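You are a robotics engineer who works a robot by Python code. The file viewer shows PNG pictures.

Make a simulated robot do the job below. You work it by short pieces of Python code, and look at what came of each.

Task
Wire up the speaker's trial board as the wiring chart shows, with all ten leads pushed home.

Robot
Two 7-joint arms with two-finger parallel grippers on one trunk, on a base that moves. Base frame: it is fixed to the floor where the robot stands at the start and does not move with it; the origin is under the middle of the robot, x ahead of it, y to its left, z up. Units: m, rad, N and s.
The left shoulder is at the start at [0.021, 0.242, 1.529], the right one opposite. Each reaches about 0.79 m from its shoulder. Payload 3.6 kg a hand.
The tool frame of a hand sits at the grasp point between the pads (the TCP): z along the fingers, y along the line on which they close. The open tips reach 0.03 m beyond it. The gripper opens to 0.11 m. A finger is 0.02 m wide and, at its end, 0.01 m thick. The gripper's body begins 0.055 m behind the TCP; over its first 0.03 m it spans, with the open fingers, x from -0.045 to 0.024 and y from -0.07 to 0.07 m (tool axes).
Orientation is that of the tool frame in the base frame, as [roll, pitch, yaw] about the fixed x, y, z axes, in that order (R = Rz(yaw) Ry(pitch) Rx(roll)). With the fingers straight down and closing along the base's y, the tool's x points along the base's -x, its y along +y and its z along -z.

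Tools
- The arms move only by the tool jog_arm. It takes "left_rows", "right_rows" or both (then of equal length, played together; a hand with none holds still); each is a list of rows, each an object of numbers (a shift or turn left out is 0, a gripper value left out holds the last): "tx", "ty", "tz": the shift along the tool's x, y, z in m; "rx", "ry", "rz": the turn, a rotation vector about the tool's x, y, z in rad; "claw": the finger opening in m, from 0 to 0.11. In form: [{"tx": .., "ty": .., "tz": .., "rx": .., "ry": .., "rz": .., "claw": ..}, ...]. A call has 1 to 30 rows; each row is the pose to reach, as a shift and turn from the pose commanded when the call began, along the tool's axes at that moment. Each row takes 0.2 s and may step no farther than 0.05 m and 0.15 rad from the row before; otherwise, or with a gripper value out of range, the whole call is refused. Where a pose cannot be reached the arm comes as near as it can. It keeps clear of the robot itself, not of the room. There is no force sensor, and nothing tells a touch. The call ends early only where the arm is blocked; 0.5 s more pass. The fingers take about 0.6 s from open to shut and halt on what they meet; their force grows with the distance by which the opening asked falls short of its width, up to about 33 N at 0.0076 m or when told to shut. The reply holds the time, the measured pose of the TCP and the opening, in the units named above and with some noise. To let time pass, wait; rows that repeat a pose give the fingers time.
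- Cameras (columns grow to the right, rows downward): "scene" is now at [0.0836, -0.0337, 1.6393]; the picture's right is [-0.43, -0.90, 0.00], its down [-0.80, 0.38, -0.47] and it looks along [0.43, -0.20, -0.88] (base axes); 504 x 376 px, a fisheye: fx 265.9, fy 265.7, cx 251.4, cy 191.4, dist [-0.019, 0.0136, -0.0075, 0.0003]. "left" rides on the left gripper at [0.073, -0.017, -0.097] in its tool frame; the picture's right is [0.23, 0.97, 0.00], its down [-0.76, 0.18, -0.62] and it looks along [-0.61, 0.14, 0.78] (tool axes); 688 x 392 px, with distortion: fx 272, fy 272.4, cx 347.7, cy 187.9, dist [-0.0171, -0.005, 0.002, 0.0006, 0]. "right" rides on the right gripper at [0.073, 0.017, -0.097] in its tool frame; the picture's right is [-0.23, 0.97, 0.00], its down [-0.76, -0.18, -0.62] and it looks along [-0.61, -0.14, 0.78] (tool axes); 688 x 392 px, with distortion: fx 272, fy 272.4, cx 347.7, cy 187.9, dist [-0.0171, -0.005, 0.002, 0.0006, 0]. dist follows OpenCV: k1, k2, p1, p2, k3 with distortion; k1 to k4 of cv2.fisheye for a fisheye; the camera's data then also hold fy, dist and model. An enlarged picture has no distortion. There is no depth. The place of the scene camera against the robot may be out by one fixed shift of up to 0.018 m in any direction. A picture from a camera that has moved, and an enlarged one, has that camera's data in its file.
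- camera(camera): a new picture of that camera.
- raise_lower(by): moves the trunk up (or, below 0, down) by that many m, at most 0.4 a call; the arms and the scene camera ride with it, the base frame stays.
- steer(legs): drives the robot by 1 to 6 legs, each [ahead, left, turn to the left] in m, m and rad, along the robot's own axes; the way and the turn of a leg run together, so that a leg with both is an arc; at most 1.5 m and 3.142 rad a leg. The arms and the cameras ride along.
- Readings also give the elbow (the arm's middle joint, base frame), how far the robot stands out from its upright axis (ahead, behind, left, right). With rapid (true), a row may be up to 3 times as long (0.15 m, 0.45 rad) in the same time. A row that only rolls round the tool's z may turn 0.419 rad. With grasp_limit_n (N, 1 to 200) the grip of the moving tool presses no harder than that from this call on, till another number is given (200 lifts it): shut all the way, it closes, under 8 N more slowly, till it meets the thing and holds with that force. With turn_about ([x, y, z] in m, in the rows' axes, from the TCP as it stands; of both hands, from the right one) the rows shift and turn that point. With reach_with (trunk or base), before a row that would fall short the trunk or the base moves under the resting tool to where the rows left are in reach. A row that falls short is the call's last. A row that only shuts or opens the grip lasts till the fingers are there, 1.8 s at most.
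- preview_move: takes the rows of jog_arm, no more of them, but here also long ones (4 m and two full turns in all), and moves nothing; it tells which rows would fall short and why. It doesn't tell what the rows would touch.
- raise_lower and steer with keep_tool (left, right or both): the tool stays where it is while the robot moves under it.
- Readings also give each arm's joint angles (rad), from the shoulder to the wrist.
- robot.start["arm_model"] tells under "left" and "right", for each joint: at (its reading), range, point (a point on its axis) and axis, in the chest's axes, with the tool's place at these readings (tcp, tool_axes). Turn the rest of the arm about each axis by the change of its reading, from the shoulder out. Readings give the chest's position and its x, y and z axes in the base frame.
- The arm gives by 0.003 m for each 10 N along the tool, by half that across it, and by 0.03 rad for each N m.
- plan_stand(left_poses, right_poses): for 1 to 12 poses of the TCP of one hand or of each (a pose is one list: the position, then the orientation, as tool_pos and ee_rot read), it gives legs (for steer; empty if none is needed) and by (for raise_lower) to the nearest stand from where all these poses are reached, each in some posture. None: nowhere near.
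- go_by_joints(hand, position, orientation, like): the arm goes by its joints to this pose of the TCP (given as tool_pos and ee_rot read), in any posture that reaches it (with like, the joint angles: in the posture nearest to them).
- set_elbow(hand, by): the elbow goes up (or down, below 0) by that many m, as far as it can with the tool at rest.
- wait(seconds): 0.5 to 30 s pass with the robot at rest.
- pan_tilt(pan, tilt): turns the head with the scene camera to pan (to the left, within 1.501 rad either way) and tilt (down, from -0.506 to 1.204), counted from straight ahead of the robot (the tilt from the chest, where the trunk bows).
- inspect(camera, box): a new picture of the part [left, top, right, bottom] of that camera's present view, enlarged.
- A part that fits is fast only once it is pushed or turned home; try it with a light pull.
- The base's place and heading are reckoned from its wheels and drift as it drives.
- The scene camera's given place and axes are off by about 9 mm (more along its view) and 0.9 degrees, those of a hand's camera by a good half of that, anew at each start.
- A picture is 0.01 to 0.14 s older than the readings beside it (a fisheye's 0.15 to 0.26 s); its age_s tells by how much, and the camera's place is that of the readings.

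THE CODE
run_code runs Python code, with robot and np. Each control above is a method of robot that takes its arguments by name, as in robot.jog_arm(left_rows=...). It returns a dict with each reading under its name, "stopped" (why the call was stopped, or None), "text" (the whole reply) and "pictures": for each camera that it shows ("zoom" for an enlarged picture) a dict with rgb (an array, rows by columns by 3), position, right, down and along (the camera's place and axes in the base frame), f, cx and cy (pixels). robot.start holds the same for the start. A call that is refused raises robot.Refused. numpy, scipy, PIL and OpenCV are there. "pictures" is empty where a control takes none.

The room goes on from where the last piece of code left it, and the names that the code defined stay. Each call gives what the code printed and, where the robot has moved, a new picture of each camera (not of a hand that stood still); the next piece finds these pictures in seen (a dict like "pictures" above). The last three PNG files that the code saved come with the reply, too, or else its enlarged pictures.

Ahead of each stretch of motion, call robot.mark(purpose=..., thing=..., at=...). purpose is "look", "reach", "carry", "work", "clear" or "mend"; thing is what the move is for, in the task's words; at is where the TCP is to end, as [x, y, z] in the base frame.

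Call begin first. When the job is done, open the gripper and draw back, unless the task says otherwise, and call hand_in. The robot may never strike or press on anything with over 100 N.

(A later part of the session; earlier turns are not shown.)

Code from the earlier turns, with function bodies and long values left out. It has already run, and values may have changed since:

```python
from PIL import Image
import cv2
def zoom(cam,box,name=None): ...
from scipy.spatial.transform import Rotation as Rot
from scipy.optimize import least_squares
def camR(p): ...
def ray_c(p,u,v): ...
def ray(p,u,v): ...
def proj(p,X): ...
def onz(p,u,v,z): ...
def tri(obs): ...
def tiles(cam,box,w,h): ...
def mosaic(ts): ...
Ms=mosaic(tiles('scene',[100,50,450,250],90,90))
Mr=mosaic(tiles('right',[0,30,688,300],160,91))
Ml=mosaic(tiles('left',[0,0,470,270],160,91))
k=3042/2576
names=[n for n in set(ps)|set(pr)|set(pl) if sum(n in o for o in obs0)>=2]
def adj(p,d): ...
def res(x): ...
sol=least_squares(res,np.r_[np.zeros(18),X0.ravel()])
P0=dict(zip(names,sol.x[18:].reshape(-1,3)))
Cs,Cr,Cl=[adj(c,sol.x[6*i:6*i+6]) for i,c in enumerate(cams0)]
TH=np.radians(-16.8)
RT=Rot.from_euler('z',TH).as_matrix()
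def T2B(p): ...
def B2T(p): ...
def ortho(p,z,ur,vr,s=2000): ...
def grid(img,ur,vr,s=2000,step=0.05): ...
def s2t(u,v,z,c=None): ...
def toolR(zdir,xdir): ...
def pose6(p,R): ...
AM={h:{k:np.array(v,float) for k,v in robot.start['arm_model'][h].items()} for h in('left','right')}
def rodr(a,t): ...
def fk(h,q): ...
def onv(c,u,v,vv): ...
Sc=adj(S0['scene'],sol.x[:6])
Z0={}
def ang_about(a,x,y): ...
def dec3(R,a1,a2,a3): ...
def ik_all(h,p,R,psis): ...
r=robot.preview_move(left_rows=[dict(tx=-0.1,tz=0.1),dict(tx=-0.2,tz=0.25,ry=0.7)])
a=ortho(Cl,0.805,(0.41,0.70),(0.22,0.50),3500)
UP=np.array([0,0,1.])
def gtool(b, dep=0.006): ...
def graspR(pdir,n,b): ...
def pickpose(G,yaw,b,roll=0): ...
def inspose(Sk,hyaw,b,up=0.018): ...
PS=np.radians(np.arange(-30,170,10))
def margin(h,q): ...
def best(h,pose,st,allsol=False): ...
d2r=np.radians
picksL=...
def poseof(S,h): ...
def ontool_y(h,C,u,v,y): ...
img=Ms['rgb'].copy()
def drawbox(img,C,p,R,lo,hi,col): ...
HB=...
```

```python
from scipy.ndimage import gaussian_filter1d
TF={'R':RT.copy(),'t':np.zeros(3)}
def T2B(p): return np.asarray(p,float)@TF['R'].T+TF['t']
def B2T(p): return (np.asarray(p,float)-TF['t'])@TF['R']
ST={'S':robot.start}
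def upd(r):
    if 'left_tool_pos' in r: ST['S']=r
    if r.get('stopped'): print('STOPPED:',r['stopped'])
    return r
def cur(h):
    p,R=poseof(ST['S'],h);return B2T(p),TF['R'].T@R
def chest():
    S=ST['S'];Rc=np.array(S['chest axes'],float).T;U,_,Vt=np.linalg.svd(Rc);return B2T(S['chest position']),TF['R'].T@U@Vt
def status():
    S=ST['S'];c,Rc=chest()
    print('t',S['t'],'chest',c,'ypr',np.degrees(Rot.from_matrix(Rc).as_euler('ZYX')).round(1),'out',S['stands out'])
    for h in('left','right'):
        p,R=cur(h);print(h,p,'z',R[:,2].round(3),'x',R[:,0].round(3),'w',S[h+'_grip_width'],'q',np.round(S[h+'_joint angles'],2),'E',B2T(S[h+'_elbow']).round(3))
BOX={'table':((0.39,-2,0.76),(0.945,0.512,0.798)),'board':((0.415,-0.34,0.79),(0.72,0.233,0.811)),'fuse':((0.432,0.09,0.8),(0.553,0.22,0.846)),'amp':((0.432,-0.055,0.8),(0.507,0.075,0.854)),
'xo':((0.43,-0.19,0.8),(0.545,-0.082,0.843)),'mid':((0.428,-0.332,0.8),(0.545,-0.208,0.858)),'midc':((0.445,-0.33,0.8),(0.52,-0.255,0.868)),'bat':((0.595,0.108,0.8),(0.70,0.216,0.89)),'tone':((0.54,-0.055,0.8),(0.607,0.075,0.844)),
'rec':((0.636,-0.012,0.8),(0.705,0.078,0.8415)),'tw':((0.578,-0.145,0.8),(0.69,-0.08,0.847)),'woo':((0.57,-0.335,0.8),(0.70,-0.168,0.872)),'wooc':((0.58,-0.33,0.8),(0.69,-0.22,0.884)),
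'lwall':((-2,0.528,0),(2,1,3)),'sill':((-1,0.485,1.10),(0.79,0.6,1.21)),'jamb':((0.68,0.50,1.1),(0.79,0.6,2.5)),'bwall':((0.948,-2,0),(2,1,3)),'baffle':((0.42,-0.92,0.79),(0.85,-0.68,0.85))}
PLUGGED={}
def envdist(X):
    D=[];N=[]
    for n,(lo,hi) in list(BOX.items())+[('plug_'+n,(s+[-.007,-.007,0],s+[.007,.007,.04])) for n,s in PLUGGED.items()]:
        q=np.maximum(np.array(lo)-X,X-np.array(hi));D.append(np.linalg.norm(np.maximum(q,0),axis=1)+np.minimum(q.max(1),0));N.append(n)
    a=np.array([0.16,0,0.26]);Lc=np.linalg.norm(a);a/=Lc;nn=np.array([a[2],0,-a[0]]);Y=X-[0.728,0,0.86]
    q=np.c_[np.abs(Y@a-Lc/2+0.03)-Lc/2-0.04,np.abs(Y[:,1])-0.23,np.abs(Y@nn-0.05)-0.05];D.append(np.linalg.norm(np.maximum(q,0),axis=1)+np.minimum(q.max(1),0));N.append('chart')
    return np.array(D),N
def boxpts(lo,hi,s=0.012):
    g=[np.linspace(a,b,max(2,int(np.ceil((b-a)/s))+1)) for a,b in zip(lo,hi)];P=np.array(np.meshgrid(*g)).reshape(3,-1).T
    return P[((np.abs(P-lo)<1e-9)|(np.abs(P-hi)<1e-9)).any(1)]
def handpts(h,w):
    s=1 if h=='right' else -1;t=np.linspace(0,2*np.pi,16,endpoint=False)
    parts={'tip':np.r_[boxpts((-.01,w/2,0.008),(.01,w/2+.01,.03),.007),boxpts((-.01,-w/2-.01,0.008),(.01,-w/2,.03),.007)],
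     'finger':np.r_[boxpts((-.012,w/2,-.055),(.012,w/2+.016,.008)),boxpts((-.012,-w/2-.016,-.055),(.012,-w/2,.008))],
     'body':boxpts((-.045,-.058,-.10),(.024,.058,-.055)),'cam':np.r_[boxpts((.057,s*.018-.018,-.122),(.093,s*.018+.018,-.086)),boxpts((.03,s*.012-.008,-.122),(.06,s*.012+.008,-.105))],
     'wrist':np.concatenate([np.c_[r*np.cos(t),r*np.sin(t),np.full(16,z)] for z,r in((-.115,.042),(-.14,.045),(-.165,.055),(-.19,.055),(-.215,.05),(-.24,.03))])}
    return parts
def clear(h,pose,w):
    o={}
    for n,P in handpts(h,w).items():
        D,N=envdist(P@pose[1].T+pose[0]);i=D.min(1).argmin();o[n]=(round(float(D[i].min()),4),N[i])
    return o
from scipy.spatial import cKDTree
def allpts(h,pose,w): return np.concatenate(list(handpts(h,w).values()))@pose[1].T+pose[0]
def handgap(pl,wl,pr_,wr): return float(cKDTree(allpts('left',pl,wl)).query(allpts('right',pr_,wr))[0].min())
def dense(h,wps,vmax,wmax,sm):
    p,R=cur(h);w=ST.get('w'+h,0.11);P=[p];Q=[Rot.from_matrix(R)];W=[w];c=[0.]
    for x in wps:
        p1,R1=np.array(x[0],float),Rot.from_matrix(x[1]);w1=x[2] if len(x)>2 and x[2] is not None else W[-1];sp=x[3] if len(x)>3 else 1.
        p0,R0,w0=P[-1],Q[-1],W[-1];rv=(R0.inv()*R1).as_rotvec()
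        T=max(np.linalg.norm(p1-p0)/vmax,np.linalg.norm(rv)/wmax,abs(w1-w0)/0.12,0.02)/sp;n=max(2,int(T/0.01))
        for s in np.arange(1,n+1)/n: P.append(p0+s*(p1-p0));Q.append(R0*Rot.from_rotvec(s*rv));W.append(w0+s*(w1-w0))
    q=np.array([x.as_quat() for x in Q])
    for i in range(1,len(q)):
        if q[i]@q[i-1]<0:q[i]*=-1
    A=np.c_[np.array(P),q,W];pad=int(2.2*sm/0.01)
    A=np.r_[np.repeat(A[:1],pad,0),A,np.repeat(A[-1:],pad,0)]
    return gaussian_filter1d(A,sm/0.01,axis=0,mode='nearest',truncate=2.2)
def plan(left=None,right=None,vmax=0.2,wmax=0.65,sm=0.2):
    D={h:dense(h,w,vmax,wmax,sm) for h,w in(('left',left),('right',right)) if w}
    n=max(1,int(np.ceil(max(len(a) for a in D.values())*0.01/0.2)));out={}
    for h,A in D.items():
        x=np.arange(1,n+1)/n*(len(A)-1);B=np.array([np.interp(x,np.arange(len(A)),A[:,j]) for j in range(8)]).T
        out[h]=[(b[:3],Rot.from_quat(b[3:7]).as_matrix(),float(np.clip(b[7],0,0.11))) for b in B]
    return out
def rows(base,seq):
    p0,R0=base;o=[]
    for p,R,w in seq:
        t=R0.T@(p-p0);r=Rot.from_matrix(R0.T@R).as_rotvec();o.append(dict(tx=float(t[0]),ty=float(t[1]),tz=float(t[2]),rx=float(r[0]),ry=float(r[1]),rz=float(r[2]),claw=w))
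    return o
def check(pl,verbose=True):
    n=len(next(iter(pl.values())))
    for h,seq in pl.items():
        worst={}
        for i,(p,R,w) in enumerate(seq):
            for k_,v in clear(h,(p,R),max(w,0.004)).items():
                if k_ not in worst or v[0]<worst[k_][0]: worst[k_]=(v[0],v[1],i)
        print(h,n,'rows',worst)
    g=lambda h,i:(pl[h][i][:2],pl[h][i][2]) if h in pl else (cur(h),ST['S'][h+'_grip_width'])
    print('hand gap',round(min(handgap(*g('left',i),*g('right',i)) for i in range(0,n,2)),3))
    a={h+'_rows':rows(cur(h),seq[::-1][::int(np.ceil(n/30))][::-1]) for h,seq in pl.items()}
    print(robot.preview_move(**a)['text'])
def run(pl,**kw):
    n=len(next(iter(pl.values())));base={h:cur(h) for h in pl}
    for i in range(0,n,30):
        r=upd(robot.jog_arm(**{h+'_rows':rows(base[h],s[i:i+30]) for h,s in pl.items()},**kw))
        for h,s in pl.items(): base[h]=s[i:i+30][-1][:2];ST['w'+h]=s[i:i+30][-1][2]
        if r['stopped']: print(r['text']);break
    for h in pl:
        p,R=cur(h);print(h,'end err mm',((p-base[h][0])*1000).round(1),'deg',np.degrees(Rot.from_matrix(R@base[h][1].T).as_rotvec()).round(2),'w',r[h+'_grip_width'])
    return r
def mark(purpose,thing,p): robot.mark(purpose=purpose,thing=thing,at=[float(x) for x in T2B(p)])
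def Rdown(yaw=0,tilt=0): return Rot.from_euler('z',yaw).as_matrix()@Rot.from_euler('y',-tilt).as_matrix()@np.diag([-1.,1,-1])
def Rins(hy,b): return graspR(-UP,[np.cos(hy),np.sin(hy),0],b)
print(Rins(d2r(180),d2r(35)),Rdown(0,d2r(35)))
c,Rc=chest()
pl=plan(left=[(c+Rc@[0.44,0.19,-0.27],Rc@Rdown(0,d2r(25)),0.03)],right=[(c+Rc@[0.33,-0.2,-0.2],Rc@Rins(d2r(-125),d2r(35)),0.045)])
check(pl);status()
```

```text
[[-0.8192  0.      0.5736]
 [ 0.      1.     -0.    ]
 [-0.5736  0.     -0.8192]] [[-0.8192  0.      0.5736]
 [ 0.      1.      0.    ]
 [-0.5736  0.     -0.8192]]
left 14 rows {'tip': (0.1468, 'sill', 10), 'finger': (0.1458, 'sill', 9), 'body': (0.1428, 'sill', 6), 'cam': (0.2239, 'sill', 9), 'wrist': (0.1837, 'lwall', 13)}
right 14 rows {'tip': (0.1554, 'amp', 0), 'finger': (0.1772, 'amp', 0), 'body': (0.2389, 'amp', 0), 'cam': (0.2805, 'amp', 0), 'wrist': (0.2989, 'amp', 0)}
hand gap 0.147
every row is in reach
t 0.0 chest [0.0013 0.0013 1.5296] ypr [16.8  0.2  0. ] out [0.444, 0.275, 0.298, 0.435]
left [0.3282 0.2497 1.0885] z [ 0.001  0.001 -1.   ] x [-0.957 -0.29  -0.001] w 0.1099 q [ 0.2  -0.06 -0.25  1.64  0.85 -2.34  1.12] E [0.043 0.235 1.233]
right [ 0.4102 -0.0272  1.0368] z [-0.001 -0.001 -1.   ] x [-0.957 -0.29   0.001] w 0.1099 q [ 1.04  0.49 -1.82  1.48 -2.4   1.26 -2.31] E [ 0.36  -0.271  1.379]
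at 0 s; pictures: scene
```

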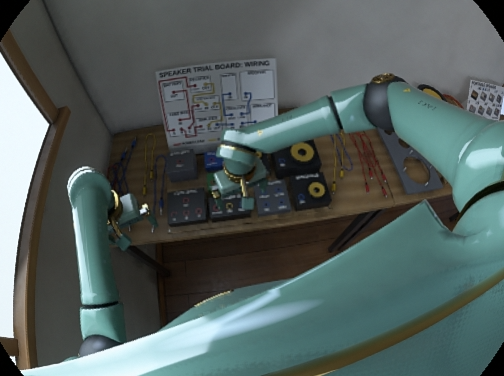

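```python
SK={n:B2T(P0[n]) for n in names if not n.endswith('t') and n not in('s1','s2')}
SK['fI']=s2t(573,1014,0.846);SK['recO']=B2T(onz(Cr,1336*k,780*k,0.8415));SK['bat']=s2t(543,833,0.887);SK['woo']=s2t(1011,833,0.872)
COL={n:'r' for n in('A','B','C','fI','bat','ampP','toneP','recP')};COL.update({n:'y' for n in('ampI','toneI','toneO','recO')});COL.update({n:'b' for n in('ampO','xI','xM','xH','xL','tw','woo','mid')})
CAL={'scene':sol.x[:6].copy(),'right':sol.x[6:12].copy(),'left':sol.x[12:18].copy()}
def colmap(img,c):
    f=img.astype(np.float32);R,G,B=f[...,0],f[...,1],f[...,2]
    return {'r':R-G,'y':R-B,'b':B-R}[c]
RO,RI=0.0103,0.0078
from scipy.ndimage import map_coordinates
def ring(C,n,search=0.008,X=None):
    X=SK[n] if X is None else X;s=8000;hw=0.013+search
    im=ortho(C,X[2],(X[0]-hw,X[0]+hw),(X[1]-hw,X[1]+hw),s);m=cv2.GaussianBlur(colmap(im,COL[n]),(0,0),1.2)
    r=int(0.0128*s);yy,xx=np.mgrid[-r:r+1,-r:r+1];rr=np.hypot(xx,yy)/s
    T=np.zeros(rr.shape,np.float32);a=(rr>RI)&(rr<RO);b=((rr>RI-.0022)&(rr<=RI))|((rr>=RO)&(rr<RO+.0022));T[a]=1/a.sum();T[b]=-1/b.sum()
    sc=cv2.matchTemplate(m,T,cv2.TM_CCORR);iy,ix=np.unravel_index(sc.argmax(),sc.shape);c=np.array([ix+r,iy+r],float);amp=sc.max()
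    if amp<6: return None
    th=np.linspace(0,2*np.pi,90,endpoint=False);rad=np.array([RO,RI])*s
    for it in range(2):
        E=[]
        for j,sg in((0,-1),(1,1)):
            ds=np.arange(-7,7.01,.25);px=c[0]+np.outer(np.cos(th),rad[j]+ds);py=c[1]+np.outer(np.sin(th),rad[j]+ds)
            g=sg*np.gradient(gaussian_filter1d(map_coordinates(m,[py,px],order=1),3,axis=1),axis=1);i=g.argmax(1);gm=g.max(1);ok=(gm>0.5*np.percentile(gm,80))&(i>0)&(i<len(ds)-1)
            E+=[(px[q,i[q]],py[q,i[q]],j) for q in np.where(ok)[0]]
        E=np.array(E)
        if len(E)<50: return None
        f=least_squares(lambda x:np.hypot(E[:,0]-x[0],E[:,1]-x[1])-x[2:][E[:,2].astype(int)],np.r_[c,rad],loss='cauchy',f_scale=0.7);c=f.x[:2];rad=f.x[2:]
    good=(np.abs(f.fun)<1.5).sum()/180
    Y=np.array([X[0]+hw-c[1]/s,X[1]+hw-c[0]/s,X[2]])
    return dict(X=Y,uv=proj(C,T2B(Y))[0],good=good,rad=rad/s,amp=amp)
OBS=[];VIEWS=[];STAND=[0]
def addview(cam,p):
    key=(cam,tuple(np.round(p['position'],5)),tuple(np.round(p['along'],5)),STAND[0])
    for i,v in enumerate(VIEWS):
        if v['key']==key: return i
    VIEWS.append(dict(key=key,cam=cam,pos=np.array(p['position']),R=camR(p),stand=STAND[0]));return len(VIEWS)-1
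for cam,M in(('scene',Ms),('right',Mr),('left',Ml)):
    C=adj(M,CAL[cam]);vi=addview(cam,M)
    for n in SK:
        o=ring(C,n,0.003)
        if o and o['good']>0.55:
            print(cam,n,((o['X']-SK[n])*1000).round(2)[:2],round(o['good'],2),(o['rad']*1000).round(2));OBS.append((vi,n,ray_c(M,*o['uv'])))
```

```text
scene A [0.03 0.06] 0.92 [10.57  7.96]
scene B [ 0.02 -0.31] 0.84 [10.58  7.96]
scene C [0.17 0.04] 0.88 [10.58  7.96]
scene ampI [ 0.07 -0.37] 0.91 [10.57  7.92]
scene ampP [ 0.07 -0.08] 0.66 [10.55  7.9 ]
scene mid [ 0.18 -0.21] 0.92 [10.57  7.87]
scene recP [0.51 0.05] 0.68 [10.66  7.95]
scene xI [ 0.17 -0.33] 0.87 [10.54  7.96]
scene xL [-0.15  0.02] 0.83 [10.54  7.97]
scene xM [ 0.3  -0.04] 0.93 [10.52  7.93]
scene fI [ 0.12 -0.24] 0.89 [10.56  7.96]
scene bat [-0.4  -0.23] 0.72 [10.52  7.89]
scene woo [-0.03 -0.3 ] 0.78 [10.71  7.94]
right A [0.13 0.04] 1.0 [10.56  7.96]
right B [ 0.11 -0.19] 1.0 [10.56  7.96]
right ampI [ 0.17 -0.  ] 1.0 [10.55  7.94]
right ampO [ 0.18 -0.08] 1.0 [10.55  7.95]
right ampP [0.24 0.16] 1.0 [10.55  7.96]
right mid [0.31 0.16] 1.0 [10.58  7.95]
right recP [-0.2   0.09] 0.99 [10.6   7.95]
right toneI [0.07 0.08] 1.0 [10.59  7.95]
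right toneO [-0.19 -0.13] 1.0 [10.6   7.95]
right toneP [0.32 0.2 ] 1.0 [10.55  8.01]
right tw [-0.07  0.09] 1.0 [10.62  7.94]
right xH [0.01 0.18] 1.0 [10.55  8.01]
right xI [ 0.19 -0.08] 1.0 [10.56  8.03]
right xL [-0.12  0.06] 1.0 [10.54  8.01]
right xM [0.3  0.03] 1.0 [10.57  8.04]
right recO [0.05 0.09] 0.99 [10.56  8.  ]
left A [-0.01  0.01] 1.0 [10.63  7.98]
left B [ 0.07 -0.48] 0.57 [10.64  7.99]
left C [ 0.17 -0.01] 0.82 [10.59  7.93]
left ampI [0.04 0.12] 1.0 [10.55  7.9 ]
left ampO [0.08 0.26] 1.0 [10.55  7.91]
left ampP [0.07 0.15] 1.0 [10.58  7.93]
left toneI [0.24 0.14] 1.0 [10.6   7.94]
left toneO [-0.05  0.08] 1.0 [10.56  7.91]
left tw [0.02 0.09] 0.98 [10.59  7.9 ]
left xH [0.11 0.1 ] 1.0 [10.52  7.99]
at 0 s; pictures: none, as the robot has not moved
```

```python
RO,RI=0.01056,0.00796
mark('reach','yellow signal lead left of the board',pl['left'][-1][0])
r=run(pl);status()
```

```text
left end err mm [1.  0.3 0.5] deg [-0.08  0.13 -0.16] w 0.0311
right end err mm [ 0.8 -1.3 -2. ] deg [ 0.13 -0.2   0.29] w 0.0454
t 3.5 chest [0.0013 0.0012 1.5283] ypr [16.8  0.2 -0. ] out [0.462, 0.275, 0.299, 0.6]
left [0.3676 0.3104 1.2584] z [ 0.4    0.119 -0.909] x [-0.871 -0.26  -0.417] w 0.0311 q [ 0.31 -0.08 -0.12  2.07  0.94 -2.57  1.1 ] E [0.077 0.247 1.242]
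right [ 0.375  -0.0962  1.3263] z [ 0.176  0.547 -0.819] x [-0.252 -0.779 -0.575] w 0.0454 q [ 2.15  1.23 -2.41  2.46 -2.07  0.76 -3.01] E [ 0.284 -0.467  1.574]
at 4 s; pictures: scene, right, left
```

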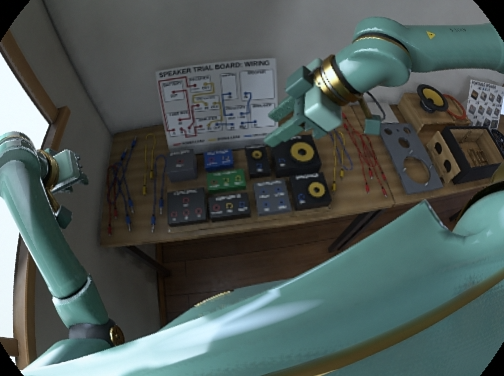

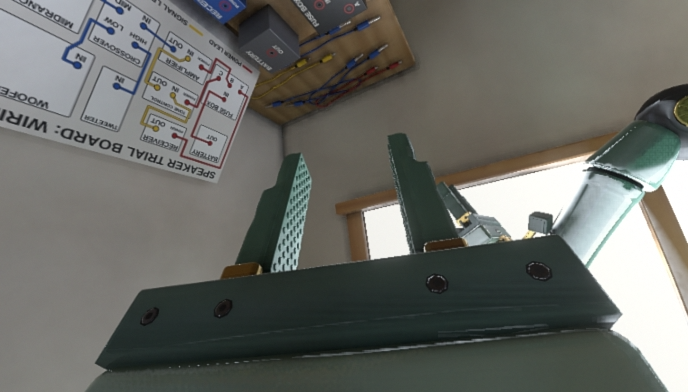

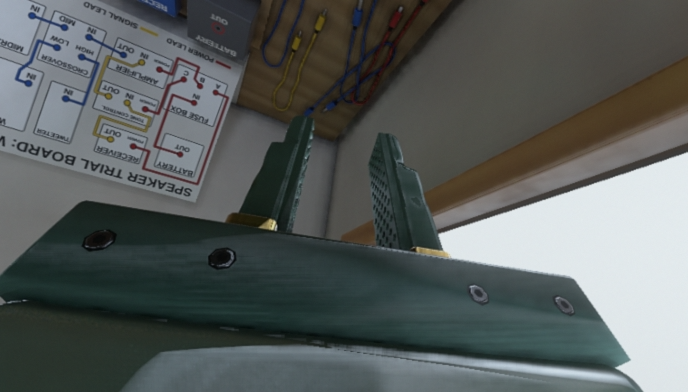

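```python
def calcam(cam,p): return adj(p,CAL[cam])
def view(cam): return robot.camera(camera=cam)['pictures'][cam]
DIM={'scene':(504,376),'left':(688,392),'right':(688,392)}
def zat(cam,X,half,raw=None):
    """enlarged picture about table point X, half = half height in m"""
    raw=raw or view(cam);C=calcam(cam,raw);Xb=T2B(X);uv=proj(C,Xb)[0];d=np.linalg.norm(Xb-C['position']);W,H=DIM[cam]
    if (Xb-C['position'])@C['along']<0.02 or not(0<uv[0]<W and 0<uv[1]<H): return None
    hh=max(half/d*raw['f'],(H if cam!='scene' else W)/12);hw=hh*(W/H if cam!='scene' else 1)
    hw=min(hw,W/2);hh=min(hh,H/2);x=np.clip(uv[0],hw,W-hw);y=np.clip(uv[1],hh,H-hh)
    return zoom(cam,[int(round(x-hw)),int(round(y-hh)),int(round(x+hw)),int(round(y+hh))])
def inimg(C,X,m=0.012):
    uv=proj(C,T2B(np.array(X)+np.array([[m,0,0],[-m,0,0],[0,m,0],[0,-m,0]])));H,W=C['rgb'].shape[:2]
    return (uv>0).all() and (uv[:,0]<W).all() and (uv[:,1]<H).all()
def rings(cam,which=None,search=0.004,store=True,verbose=True,raw=None):
    raw=raw or view(cam);zs=[];out={}
    for n in (which or [n for n in SK if n not in PLUGGED]):
        z=next((z for z in zs if inimg(calcam(cam,z),SK[n],0.013+search)),None)
        if z is None:
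            z=zat(cam,SK[n],0.025,raw)
            if z is None: continue
            zs.append(z)
        o=ring(calcam(cam,z),n,search)
        if o and o['good']>0.5 and abs(o['rad'][0]-RO)<0.0007:
            out[n]=o
            if store: OBS.append((addview(cam,z),n,ray_c(z,*o['uv']),o['rad'].mean()))
    if verbose: print(cam,{n:tuple(((o['X']-SK[n])*1000).round(1)[:2].tolist()) for n,o in out.items()})
    return out
M2=mosaic(tiles('scene',[95,115,400,240],84,84))
ur=(0.38,0.95)
a=grid(ortho(calcam('scene',M2),0.802,ur,(0.2,0.54),2000),ur,(0.2,0.54),2000);b=grid(ortho(calcam('scene',M2),0.802,ur,(-0.68,-0.32),2000),ur,(-0.68,-0.32),2000)
Image.fromarray(np.concatenate([a,b],1)).save('o.png')
rings('scene');rings('left',['bat','recP','recO'],0.008);rings('right',['bat','fI','A','recP','recO'],0.01)
z=zoom('left',[0,0,260,200],'z1.png')
```

```text
scene {'A': (-0.1, 0.1), 'B': (-0.1, -0.3), 'C': (-0.0, 0.1), 'ampI': (0.1, -0.2), 'ampO': (0.1, -0.3), 'ampP': (0.1, 0.1), 'mid': (0.0, -0.2), 'recP': (0.7, 0.3), 'toneI': (0.4, 0.0), 'toneO': (0.1, -0.2), 'toneP': (0.6, 0.2), 'tw': (-0.2, -0.0), 'xH': (0.0, 0.1), 'xI': (0.2, -0.2), 'xL': (-0.3, 0.0), 'xM': (0.1, -0.1), 'fI': (-0.0, -0.2), 'recO': (1.0, 0.3), 'bat': (-0.1, -0.0), 'woo': (-0.1, -0.4)}
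left {'bat': (-3.0, 4.0)}
right {'bat': (-0.6, -0.1), 'fI': (0.7, 2.8), 'A': (1.0, 3.1), 'recP': (-0.3, 3.4)}
at 4 s; pictures: o.png, z1.png
```

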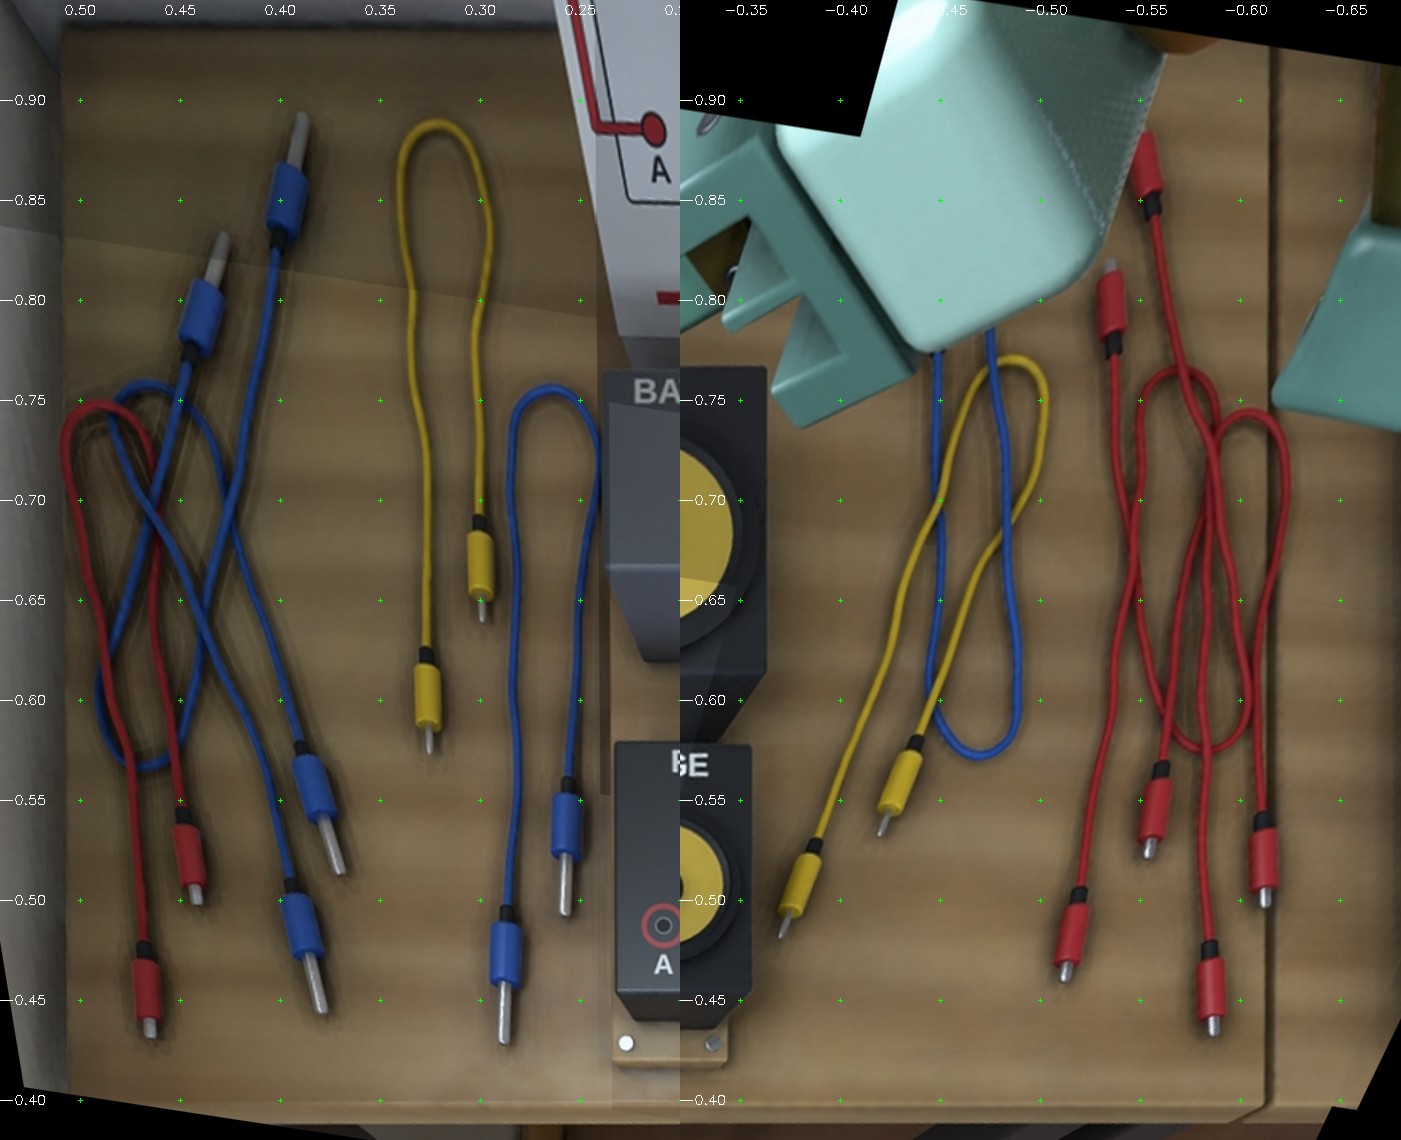

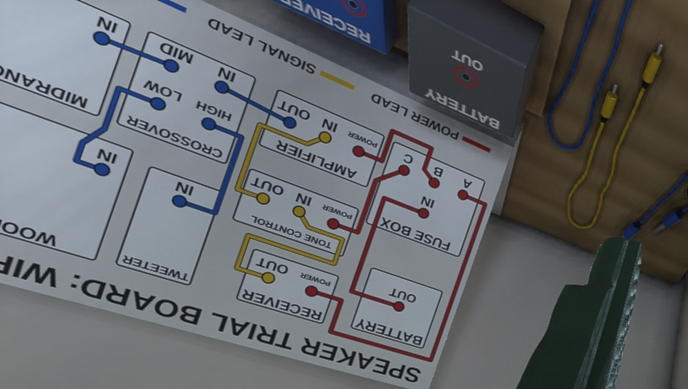

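```python
p=cur('left')[0];mark('reach','yellow signal lead left of the board',p-[0,0,0.28])
r=upd(robot.raise_lower(by=-0.28));print(r['text']);status()
```

```text
t: 7.6
left_tool_pos: [0.4413, 0.19, 0.9782]
left_ee_rot: [-3.141, 0.43, 3.139]
left_grip_width: 0.0311
left_joint angles: [0.319, -0.143, -0.099, 2.199, 0.942, -2.663, 1.11]
left_elbow: [0.1511, 0.1942, 0.9509]
right_tool_pos: [0.3393, -0.2003, 1.0326]
right_ee_rot: [3.084, 0.574, -2.213]
right_grip_width: 0.0454
right_joint angles: [2.168, 1.274, -2.372, 2.51, -2.107, 0.82, -3.012]
right_elbow: [0.162, -0.5309, 1.2817]
trunk travel left (down, up): [-0.362, 0.401]
robot x, y, heading: [0.0005, -0.0007, 0.001]
stands out: [0.463, 0.275, 0.302, 0.604]
chest position: [0.0365, -0.0012, 1.2486]
chest axes: [[0.9952, 0.0, -0.0979], [0.0, 1.0, 0.0001], [0.0979, -0.0001, 0.9952]]
head pan, tilt: [-0.44, 1.08]
t 7.6 chest [0.0353 0.0094 1.2486] ypr [16.8  5.6  0. ] out [0.463, 0.275, 0.302, 0.604]
left [0.3675 0.3094 0.9782] z [ 0.4    0.119 -0.909] x [-0.871 -0.26  -0.417] w 0.0311 q [ 0.32 -0.14 -0.1   2.2   0.94 -2.66  1.11] E [0.089 0.23  0.951]
right [ 0.3827 -0.0937  1.0326] z [ 0.131  0.529 -0.838] x [-0.287 -0.789 -0.543] w 0.0454 q [ 2.17  1.27 -2.37  2.51 -2.11  0.82 -3.01] E [ 0.309 -0.461  1.282]
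at 8 s; pictures: scene, right, left
```

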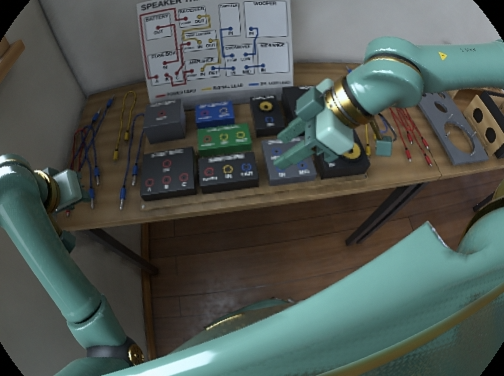

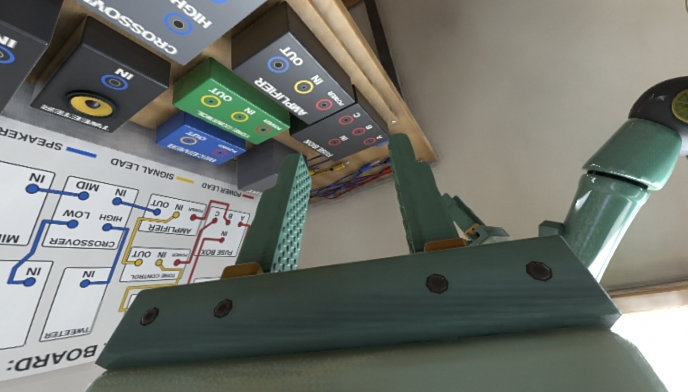

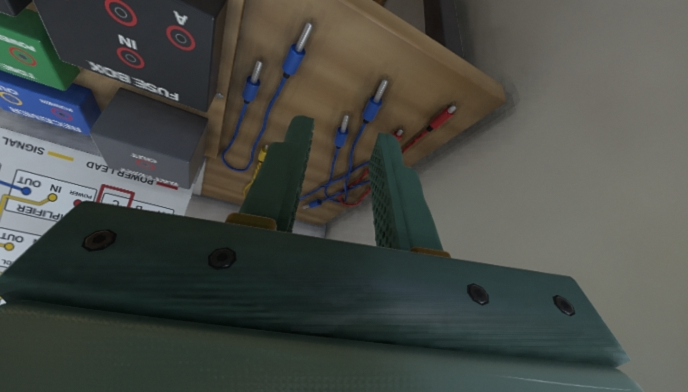

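```python
OBS=[o if len(o)==4 else (*o,None) for o in OBS]
rings('scene',search=0.006);rings('right',search=0.006);rings('left',['A','B','fI','bat','recP'],0.008)
STF={0:np.array([TH,0,0,0,0,0.])}   # per stand: yaw, tx, ty, tz, roll, pitch
SN=list(SK)
ZG=[['A','B','C','fI'],['ampP','ampI','ampO'],['xI','xM','xH','xL'],['toneP','toneI','toneO'],['recP','recO']]
def tf_of(s): return Rot.from_euler('ZYX',[s[0],s[5],s[4]]).as_matrix(),np.array(s[1:4])
def ba(verbose=True):
    cams=['scene','right','left'];sts=sorted(STF);nv=len(VIEWS)
    vi=np.array([o[0] for o in OBS]);li=np.array([SN.index(o[1]) for o in OBS]);D=np.array([o[2] for o in OBS])
    ci=np.array([cams.index(v['cam']) for v in VIEWS]);si=np.array([sts.index(v['stand']) for v in VIEWS]);VP=np.array([v['pos'] for v in VIEWS]);VR=np.array([v['R'] for v in VIEWS])
    sig=np.array([[.006]*3+[.009]*3,[.003]*3+[.005]*3,[.003]*3+[.005]*3]);vs=np.array([.0005]*3+[.0012]*3)
    n1=18;n2=n1+3*len(SN);n3=n2+6*len(sts)
    def f(x):
        c=x[:18].reshape(3,6);X=x[n1:n2].reshape(-1,3);s=x[n2:n3].reshape(-1,6);dv=x[n3:].reshape(-1,6);d=c[ci]+dv
        P=VP+np.einsum('nij,nj->ni',VR,d[:,:3]);R=VR@Rot.from_rotvec(d[:,3:]).as_matrix();SR=Rot.from_euler('ZYX',s[:,[0,5,4]]).as_matrix()
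        Xb=np.einsum('nij,nj->ni',SR[si[vi]],X[li])+s[si[vi],1:4];q=np.einsum('nji,nj->ni',R[vi],Xb-P[vi]);dist=np.linalg.norm(q,axis=1)
        e=(q/dist[:,None]-D)/(0.0002+0.0001/dist[:,None]);e=e/(1+(e**2).sum(1,keepdims=True)/9)**0.25
        r=[e.ravel(),(c/sig).ravel(),(dv/vs).ravel(),(s[0,:3]-[TH,0,0])/1e-5,s[:,3]/0.0003,s[:,4:].ravel()/0.0005]
        for g in ZG: z=X[[SN.index(n) for n in g],2];r.append((z-z.mean())/0.0001)
        r.append((X-np.array([SK[n] for n in SN])).ravel()/0.05)
        return np.concatenate(r)
    x0=np.r_[np.concatenate([CAL[c] for c in cams]),np.array([SK[n] for n in SN]).ravel(),np.concatenate([STF[s] for s in sts]),np.concatenate([v.get('d',np.zeros(6)) for v in VIEWS])]
    s=least_squares(f,x0,x_scale=0.001,max_nfev=25);x=s.x
    for i,c in enumerate(cams): CAL[c]=x[6*i:6*i+6]
    for i,n in enumerate(SN): SK[n]=x[n1+3*i:n1+3*i+3]
    for i,k_ in enumerate(sts): STF[k_]=x[n2+6*i:n2+6*i+6]
    for i,v in enumerate(VIEWS): v['d']=x[n3+6*i:n3+6*i+6]
    TF['R'],TF['t']=tf_of(STF[STAND[0]])
    if verbose:
        print('rms',np.sqrt(np.mean(s.fun[:3*len(OBS)]**2)).round(2),{c:(CAL[c]*1000).round(1).tolist() for c in cams},'stand',STF[STAND[0]])
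        print('last views',[(v['cam'],(v['d']*1000).round(1).tolist()) for v in VIEWS[-3:]])
ba();print({n:SK[n].round(4).tolist() for n in SN})
```

```text
scene {'A': (-1.4, -0.6), 'B': (-1.4, -1.0), 'C': (-1.6, -1.0), 'ampI': (-1.8, -1.5), 'ampO': (-1.8, -1.8), 'ampP': (-1.7, -1.3), 'recP': (-0.2, -0.9), 'toneI': (-1.0, -1.4), 'toneO': (-1.3, -1.7), 'toneP': (-0.7, -1.2), 'tw': (-1.1, -1.5), 'xH': (-1.5, -1.5), 'xM': (-1.5, -1.6), 'fI': (-1.2, -0.9), 'recO': (-0.0, -1.0), 'bat': (-2.5, -1.2)}
right {'A': (1.4, 3.6), 'B': (1.5, 3.2), 'C': (1.6, 3.4), 'ampI': (1.7, 2.8), 'ampO': (1.8, 2.5), 'ampP': (1.7, 3.1), 'recP': (0.9, 3.5), 'toneI': (1.6, 3.2), 'toneO': (1.3, 3.0), 'toneP': (1.6, 3.5), 'tw': (1.8, 3.9), 'xH': (1.9, 3.8), 'fI': (1.4, 3.1), 'recO': (1.2, 3.4)}
left {'A': (-4.1, -1.0), 'B': (-4.1, -0.9), 'fI': (-4.4, -0.7), 'recP': (-5.7, 1.3)}
rms 0.16 {'scene': [-6.2, -5.1, 6.9, -2.4, 2.7, 0.3], 'right': [0.4, -3.9, -3.4, 4.6, 5.6, -10.3], 'left': [3.8, 4.7, 6.2, 4.3, -7.2, 0.1]} stand [-0.2932 -0.      0.     -0.     -0.      0.    ]
last views [('scene', [-0.1, -0.0, 0.0, 0.1, 0.2, -0.2]), ('right', [-0.0, -0.2, -0.1, 0.2, -0.4, 0.6]), ('left', [-0.0, 0.8, 0.3, -1.2, -0.3, -0.7])]
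{'A': [0.464, 0.1986, 0.8459], 'B': [0.4641, 0.1566, 0.8459], 'C': [0.4642, 0.1145, 0.8459], 'ampI': [0.4646, 0.0126, 0.8541], 'ampO': [0.4648, -0.0294, 0.8541], 'ampP': [0.4644, 0.0546, 0.8541], 'mid': [0.4596, -0.2256, 0.8579], 'recP': [0.665, 0.0575, 0.8415], 'toneI': [0.5688, 0.013, 0.8439], 'toneO': [0.569, -0.0291, 0.8439], 'toneP': [0.5685, 0.055, 0.8439], 'tw': [0.6074, -0.109, 0.8478], 'xH': [0.5052, -0.1073, 0.8439], 'xI': [0.4572, -0.1075, 0.8439], 'xL': [0.5054, -0.1594, 0.8439], 'xM': [0.4574, -0.1595, 0.8439], 'fI': [0.5101, 0.1568, 0.8459], 'recO': [0.6653, 0.0055, 0.8415], 'bat': [0.6484, 0.1674, 0.8817], 'woo': [0.604, -0.1879, 0.8703]}
at 8 s; pictures: 123_zoom.png, 124_zoom.png, 125_zoom.png
```

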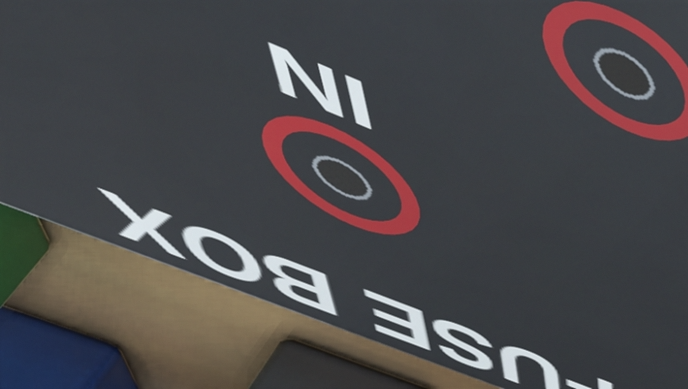

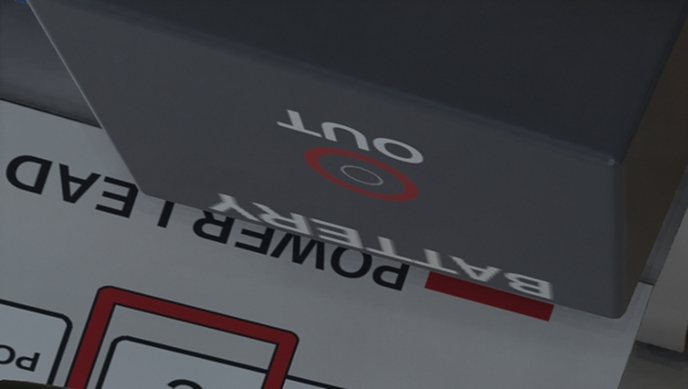

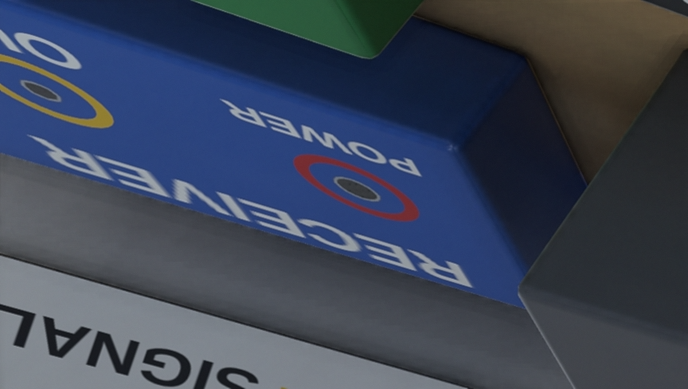

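```python
def nopic(): Image.fromarray(np.zeros((8,8,3),np.uint8)).save('n.png')
Cr,Cl=calcam('right',Mr),calcam('left',Ml)
print([ontool_y('right',Cr,u*k,v*k,-0.055) for u,v in [(952,516),(1000,605)]],[ontool_y('right',Cr,u*k,v*k,0.055) for u,v in [(1675,375),(1675,490)]])
print([ontool_y('left',Cl,u,v,-0.055) for u,v in [(1082,487),(1088,640)]],[ontool_y('left',Cl,u,v,0.055) for u,v in [(2003,688),(1938,810)]])
BOX['bat']=((0.603,0.112,0.8),(0.705,0.222,0.882))
def chest_at(u0,v0,ph=0,z=1.2486):
    pit=d2r(0.2+5.4*(1.5283-z)/0.28);Rz=Rot.from_euler('z',ph).as_matrix()
    return np.array([u0,v0,z])+Rz@[0.37*np.sin(pit),0,0],Rz@Rot.from_euler('y',pit).as_matrix()
def sols(h,pose,ch,psis=PS):
    c,Rc=ch;o=[]
    for psi,q in ik_all(h,Rc.T@(pose[0]-c),Rc.T@pose[1],psis):
        E=Rc@fk(h,q)[2][3]+c;m=margin(h,q);o.append((m.min(),np.degrees(psi),q,E))
    return o
def show(h,pose,ch,psis=(0,30,60,90),name=''):
    print(name,h)
    for m,ps_,q,E in sols(h,pose,ch,np.radians(psis)):
        if abs(q[0]-1)<2: print('   psi %3d m %.2f'%(round(ps_),m),q.round(2),'E',E.round(2))
b35=d2r(35)
def Gt(b): return np.array([0,0,0.019])
def inspose(Sk,hy,b=b35,up=0.019): R=Rins(hy,b);return np.array(Sk)+up*UP-R@Gt(b),R
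ch=chest_at(0.15,0.06)
show('left',(np.array([0.735,0.33,0.829]),Rdown()),ch,name='pick y')
show('left',(np.array([0.61,0.285,0.829]),Rdown()),ch,name='pick b1')
for n,hy in(('recO',-130),('toneI',-130),('xI',-115),('bat',-130)):
    show('right',inspose(SK[n],d2r(hy)),ch,name=n)
show('right',inspose([0.58,0.08,0.98],d2r(-130)),ch,name='grab')
```

```text
[array([ 0.0087, -0.055 ,  0.0298]), array([-0.0098, -0.055 ,  0.0297])] [array([0.0118, 0.055 , 0.0237]), array([-0.0063,  0.055 ,  0.0228])]
[array([ 0.0106, -0.055 ,  0.0258]), array([-0.0085, -0.055 ,  0.0257])] [array([0.01  , 0.055 , 0.0261]), array([-0.0092,  0.055 ,  0.0261])]
pick y left
   psi   0 m 0.33 [0.89 0.04 0.03 0.78 2.53 1.91 2.47] E [0.45 0.32 1.05]
   psi   0 m 0.44 [ 0.89  0.04  0.03  0.78  0.62 -1.91  0.56] E [0.45 0.32 1.05]
   psi  30 m 0.63 [ 0.93  0.23 -0.46  0.78  1.06 -1.84  0.73] E [0.45 0.36 1.06]
   psi  60 m 0.06 [ 1.06  0.37 -0.99  0.78 -2.69  1.66  2.94] E [0.46 0.39 1.09]
   psi  60 m 0.75 [ 1.06  0.37 -0.99  0.78  1.45 -1.66  0.8 ] E [0.46 0.39 1.09]
   psi  90 m 0.75 [ 1.26  0.42 -1.55  0.78  1.81 -1.42  0.79] E [0.48 0.4  1.13]
pick b1 left
   psi   0 m 0.39 [ 0.4  -0.02 -0.04  1.58  2.22  2.41  2.26] E [0.33 0.3  0.96]
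   psi   0 m 0.39 [ 0.4  -0.02 -0.04  1.58  0.91 -2.41  0.95] E [0.33 0.3  0.96]
   psi  30 m 0.07 [ 0.49  0.33 -0.44  1.58  2.79  2.25  2.76] E [0.34 0.39 0.98]
   psi  30 m 0.61 [ 0.49  0.33 -0.44  1.58  1.27 -2.25  1.23] E [0.34 0.39 0.98]
   psi  60 m 0.94 [ 0.74  0.61 -0.94  1.58  1.46 -1.9   1.34] E [0.38 0.46 1.04]
   psi  90 m 0.37 [ 1.17  0.72 -1.59  1.58 -2.39  1.46 -2.63] E [0.43 0.48 1.12]
   psi  90 m 0.94 [ 1.17  0.72 -1.59  1.58  1.6  -1.46  1.36] E [0.43 0.48 1.12]
recO right
   psi   0 m 0.32 [ 0.37 -0.09 -0.22  1.65  0.86 -1.73 -0.08] E [ 0.32 -0.15  0.96]
   psi  30 m 0.66 [ 0.52  0.25 -0.6   1.65  1.03 -1.49  0.19] E [ 0.35 -0.24  0.98]
   psi  60 m 0.09 [ 0.81  0.5  -1.09  1.65 -2.67  1.18  2.91] E [ 0.4  -0.31  1.04]
   psi  60 m 0.86 [ 0.81  0.5  -1.09  1.65  1.11 -1.18  0.42] E [ 0.4  -0.31  1.04]
   psi  90 m 0.09 [ 1.23  0.57 -1.68  1.65 -2.45  0.81 -2.91] E [ 0.46 -0.33  1.13]
   psi  90 m 0.86 [ 1.23  0.57 -1.68  1.65  1.11 -0.81  0.66] E [ 0.46 -0.33  1.13]
toneI right
   psi   0 m 0.00 [ 0.1  -0.03 -0.32  2.01  2.86  1.8   2.07] E [ 0.23 -0.16  0.94]
   psi   0 m 0.37 [ 0.1  -0.03 -0.32  2.01  0.84 -1.8   0.06] E [ 0.23 -0.16  0.94]
   psi  30 m 0.50 [ 0.3   0.34 -0.66  2.01  0.93 -1.57  0.39] E [ 0.29 -0.27  0.96]
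   psi  60 m 0.50 [ 0.67  0.61 -1.15  2.01  0.93 -1.28  0.71] E [ 0.36 -0.34  1.03]
   psi  90 m 0.02 [ 1.2   0.66 -1.77  2.01 -2.84  0.98 -2.59] E [ 0.44 -0.35  1.12]
   psi  90 m 0.50 [ 1.2   0.66 -1.77  2.01  0.82 -0.98  1.08] E [ 0.44 -0.35  1.12]
xI right
   psi   0 m 0.20 [-0.22 -0.03  0.15  2.32  1.39 -2.2  -0.32] E [ 0.14 -0.18  0.94]
   psi  30 m 0.20 [-0.23  0.43 -0.1   2.32  1.33 -1.73 -0.19] E [ 0.14 -0.31  0.97]
   psi  60 m 0.20 [-0.08  0.87 -0.44  2.32 -2.63  1.26  2.42] E [ 0.19 -0.41  1.04]
   psi  60 m 0.20 [-0.08  0.87 -0.44  2.32  1.21 -1.26 -0.02] E [ 0.19 -0.41  1.04]
   psi  90 m 0.01 [ 0.61  1.19 -1.3   2.32 -2.6   0.82  2.99] E [ 0.28 -0.46  1.13]
   psi  90 m 0.20 [ 0.61  1.19 -1.3   2.32  0.97 -0.82  0.28] E [ 0.28 -0.46  1.13]
bat right
   psi   0 m 0.10 [ 0.48 -0.3  -0.52  1.49  2.76  1.67  2.35] E [ 0.34 -0.07  0.98]
   psi   0 m 0.10 [ 0.48 -0.3  -0.52  1.49  0.62 -1.67  0.22] E [ 0.34 -0.07  0.98]
   psi  30 m 0.36 [ 0.71 -0.04 -0.88  1.49  0.86 -1.54  0.53] E [ 0.4  -0.15  1.  ]
   psi  60 m 0.52 [ 1.01  0.12 -1.29  1.49  1.03 -1.3   0.78] E [ 0.46 -0.19  1.06]
   psi  90 m 0.31 [ 1.35  0.14 -1.73  1.49 -2.55  0.99 -2.67] E [ 0.5  -0.2   1.14]
   psi  90 m 0.54 [ 1.35  0.14 -1.73  1.49  1.12 -0.99  1.  ] E [ 0.5  -0.2   1.14]
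grab right
   psi   0 m 0.19 [ 0.4  -0.21 -0.47  2.1   2.41  2.4   1.96] E [ 0.32 -0.1   0.97]
   psi   0 m 0.19 [ 0.4  -0.21 -0.47  2.1   1.08 -2.4   0.63] E [ 0.32 -0.1   0.97]
   psi  30 m 0.42 [ 0.64  0.15 -0.75  2.1   1.25 -2.13  0.91] E [ 0.39 -0.21  0.99]
   psi  60 m 0.42 [ 1.01  0.4  -1.15  2.1   1.29 -1.73  1.08] E [ 0.45 -0.28  1.07]
   psi  90 m 0.26 [ 1.49  0.48 -1.64  2.1  -2.61  1.28 -2.62] E [ 0.49 -0.3   1.19]
   psi  90 m 0.42 [ 1.49  0.48 -1.64  2.1   1.25 -1.28  1.24] E [ 0.49 -0.3   1.19]
at 8 s; pictures: none, as the robot has not moved
```

```python
def basepose():
    x,y,a=ST['S']['robot x, y, heading'];p=B2T([x,y,0]);return p[0],p[1],a-np.arctan2(TF['R'][1,0],TF['R'][0,0])
def drive(u,v,ph=0,**kw):
    u0,v0,a0=basepose();th=ph-a0;d=Rot.from_euler('z',-a0-th/2).as_matrix()@[u-u0,v-v0,0];d/=np.sinc(th/2/np.pi)
    r=upd(robot.steer(legs=[[float(d[0]),float(d[1]),float(th)]],**kw));n=max(STF)+1;STF[n]=STF[STAND[0]].copy();STAND[0]=n;print('base',basepose());return r
mark('reach','yellow signal lead left of the board',[0.59,0.27,0.978])
drive(0.15,0.08);status()
rings('scene',search=0.015);rings('right',search=0.015);nopic()
```

```text
base (np.float64(0.14525317146502847), np.float64(0.08250409846653356), np.float64(0.0022153130083862327))
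t 10.5 chest [0.1809 0.0799 1.2492] ypr [0.2 5.6 0. ] out [0.462, 0.304, 0.298, 0.604]
left [0.5854 0.2716 0.9777] z [ 0.414  0.002 -0.91 ] x [-0.91   0.001 -0.414] w 0.0311 q [ 0.33 -0.07 -0.14  2.2   1.04 -2.69  1.22] E [0.301 0.298 0.953]
right [ 0.4851 -0.1191  1.0318] z [ 0.276  0.47  -0.838] x [-0.499 -0.676 -0.543] w 0.0454 q [ 2.17  1.27 -2.37  2.51 -2.11  0.82 -3.01] E [ 0.307 -0.458  1.281]
scene {'A': (-1.3, -3.2), 'B': (-1.4, -3.3), 'C': (-1.2, -3.2), 'ampI': (-1.4, -3.3), 'ampO': (-1.5, -3.3), 'ampP': (-1.3, -3.2), 'mid': (-2.0, -3.6), 'recP': (-1.2, -3.8), 'toneI': (-1.3, -3.5), 'toneO': (-1.4, -3.5), 'toneP': (-1.3, -3.5), 'tw': (-1.7, -3.8), 'xH': (-1.7, -3.7), 'xI': (-1.8, -3.6), 'xL': (-1.7, -3.7), 'xM': (-1.9, -3.6), 'fI': (-1.3, -3.4), 'recO': (-1.4, -3.9), 'bat': (-0.9, -3.4)}
right {'A': (-1.8, 0.4), 'B': (-1.8, 0.3), 'C': (-1.8, 0.3), 'ampI': (-1.8, -0.1), 'ampO': (-2.0, -0.2), 'ampP': (-1.9, -0.1), 'recP': (-1.7, -0.2), 'toneI': (-1.9, -0.2), 'toneO': (-2.0, -0.3), 'toneP': (-1.8, -0.2), 'tw': (-2.0, -0.4), 'fI': (-1.7, 0.2), 'recO': (-1.9, -0.3), 'bat': (-1.5, 0.1), 'woo': (-0.8, 0.7)}
at 11 s; pictures: scene, right, left, n.png
```

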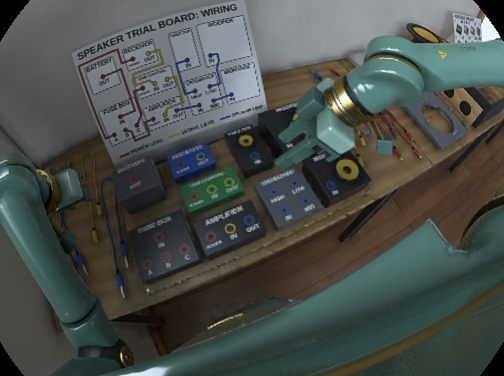

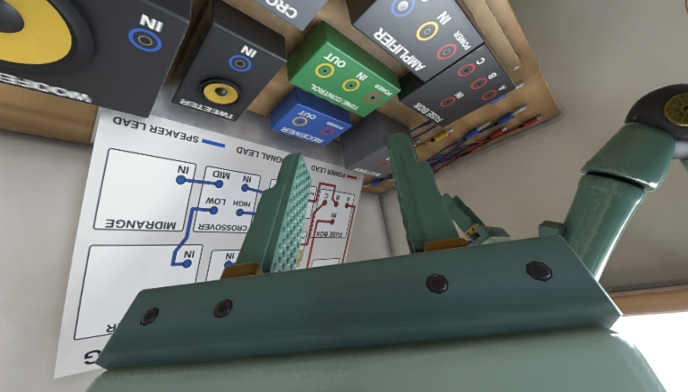

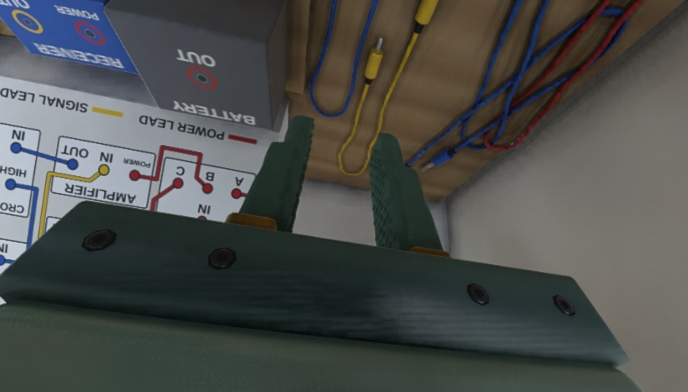

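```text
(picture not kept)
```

```python
mark('look','trial board and leads',cur('left')[0])
upd(robot.pan_tilt(pan=0.0,tilt=0.85))
rings('scene',search=0.008);rings('left',['bat','recP','recO','toneP','toneI'],0.01);ba();status()
def topview(cam,X,half,z=0.80,s=4000,step=0.02,zh=None):
    zz=zat(cam,[X[0],X[1],z],zh or half);ur=(X[0]-half,X[0]+half);vr=(X[1]-half,X[1]+half)
    return grid(ortho(calcam(cam,zz),z,ur,vr,s),ur,vr,s,step)
def save(ims,name='o.png'):
    H=max(i.shape[0] for i in ims);Image.fromarray(np.concatenate([np.pad(i,((0,H-i.shape[0]),(0,4),(0,0))) for i in ims],1)).save(name)
save([topview('left',(0.70,0.32),0.08),topview('scene',(0.70,0.32),0.08)])
```

```text
scene {'A': (-2.7, 1.2), 'B': (-2.6, 1.0), 'C': (-2.5, 1.1), 'ampI': (-2.5, 0.7), 'ampO': (-2.5, 0.5), 'ampP': (-2.4, 0.9), 'mid': (-2.4, -0.2), 'recP': (-1.9, 0.6), 'toneI': (-2.0, 0.8), 'toneO': (-2.0, 0.7), 'toneP': (-2.0, 0.9), 'tw': (-1.8, 0.3), 'xH': (-2.3, 0.3), 'xI': (-2.4, 0.2), 'xL': (-2.2, 0.1), 'xM': (-2.4, 0.1), 'fI': (-2.4, 1.0), 'recO': (-2.0, 0.3), 'bat': (-2.0, 1.2), 'woo': (-2.1, -1.1)}
left {'bat': (-1.0, -2.0), 'recP': (-1.3, -2.7), 'recO': (-1.5, -3.0)}
rms 0.2 {'scene': [-5.5, -2.2, 6.8, -0.8, 0.8, -1.9], 'right': [0.8, -5.3, -3.9, 3.4, 8.5, -12.3], 'left': [5.2, 2.6, 5.6, 2.9, -6.0, -2.3]} stand [-0.2939 -0.0023 -0.0003  0.0001 -0.0001 -0.0001]
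last views [('right', [-0.0, 0.1, -0.3, 0.0, 0.1, -0.5]), ('scene', [0.6, -0.0, 0.6, 0.3, 1.0, 0.7]), ('left', [0.0, -0.1, -0.0, 0.2, 0.1, 0.2])]
t 11.8 chest [0.1834 0.0811 1.249 ] ypr [0.2 5.6 0. ] out [0.462, 0.304, 0.298, 0.604]
left [0.5875 0.2732 0.9773] z [ 0.414  0.002 -0.91 ] x [-0.91   0.002 -0.414] w 0.0311 q [ 0.33 -0.07 -0.14  2.2   1.04 -2.69  1.22] E [0.303 0.299 0.953]
right [ 0.4877 -0.1177  1.0315] z [ 0.275  0.471 -0.838] x [-0.498 -0.676 -0.543] w 0.0454 q [ 2.17  1.27 -2.37  2.51 -2.11  0.82 -3.01] E [ 0.309 -0.457  1.281]
at 12 s; pictures: scene, o.png
```

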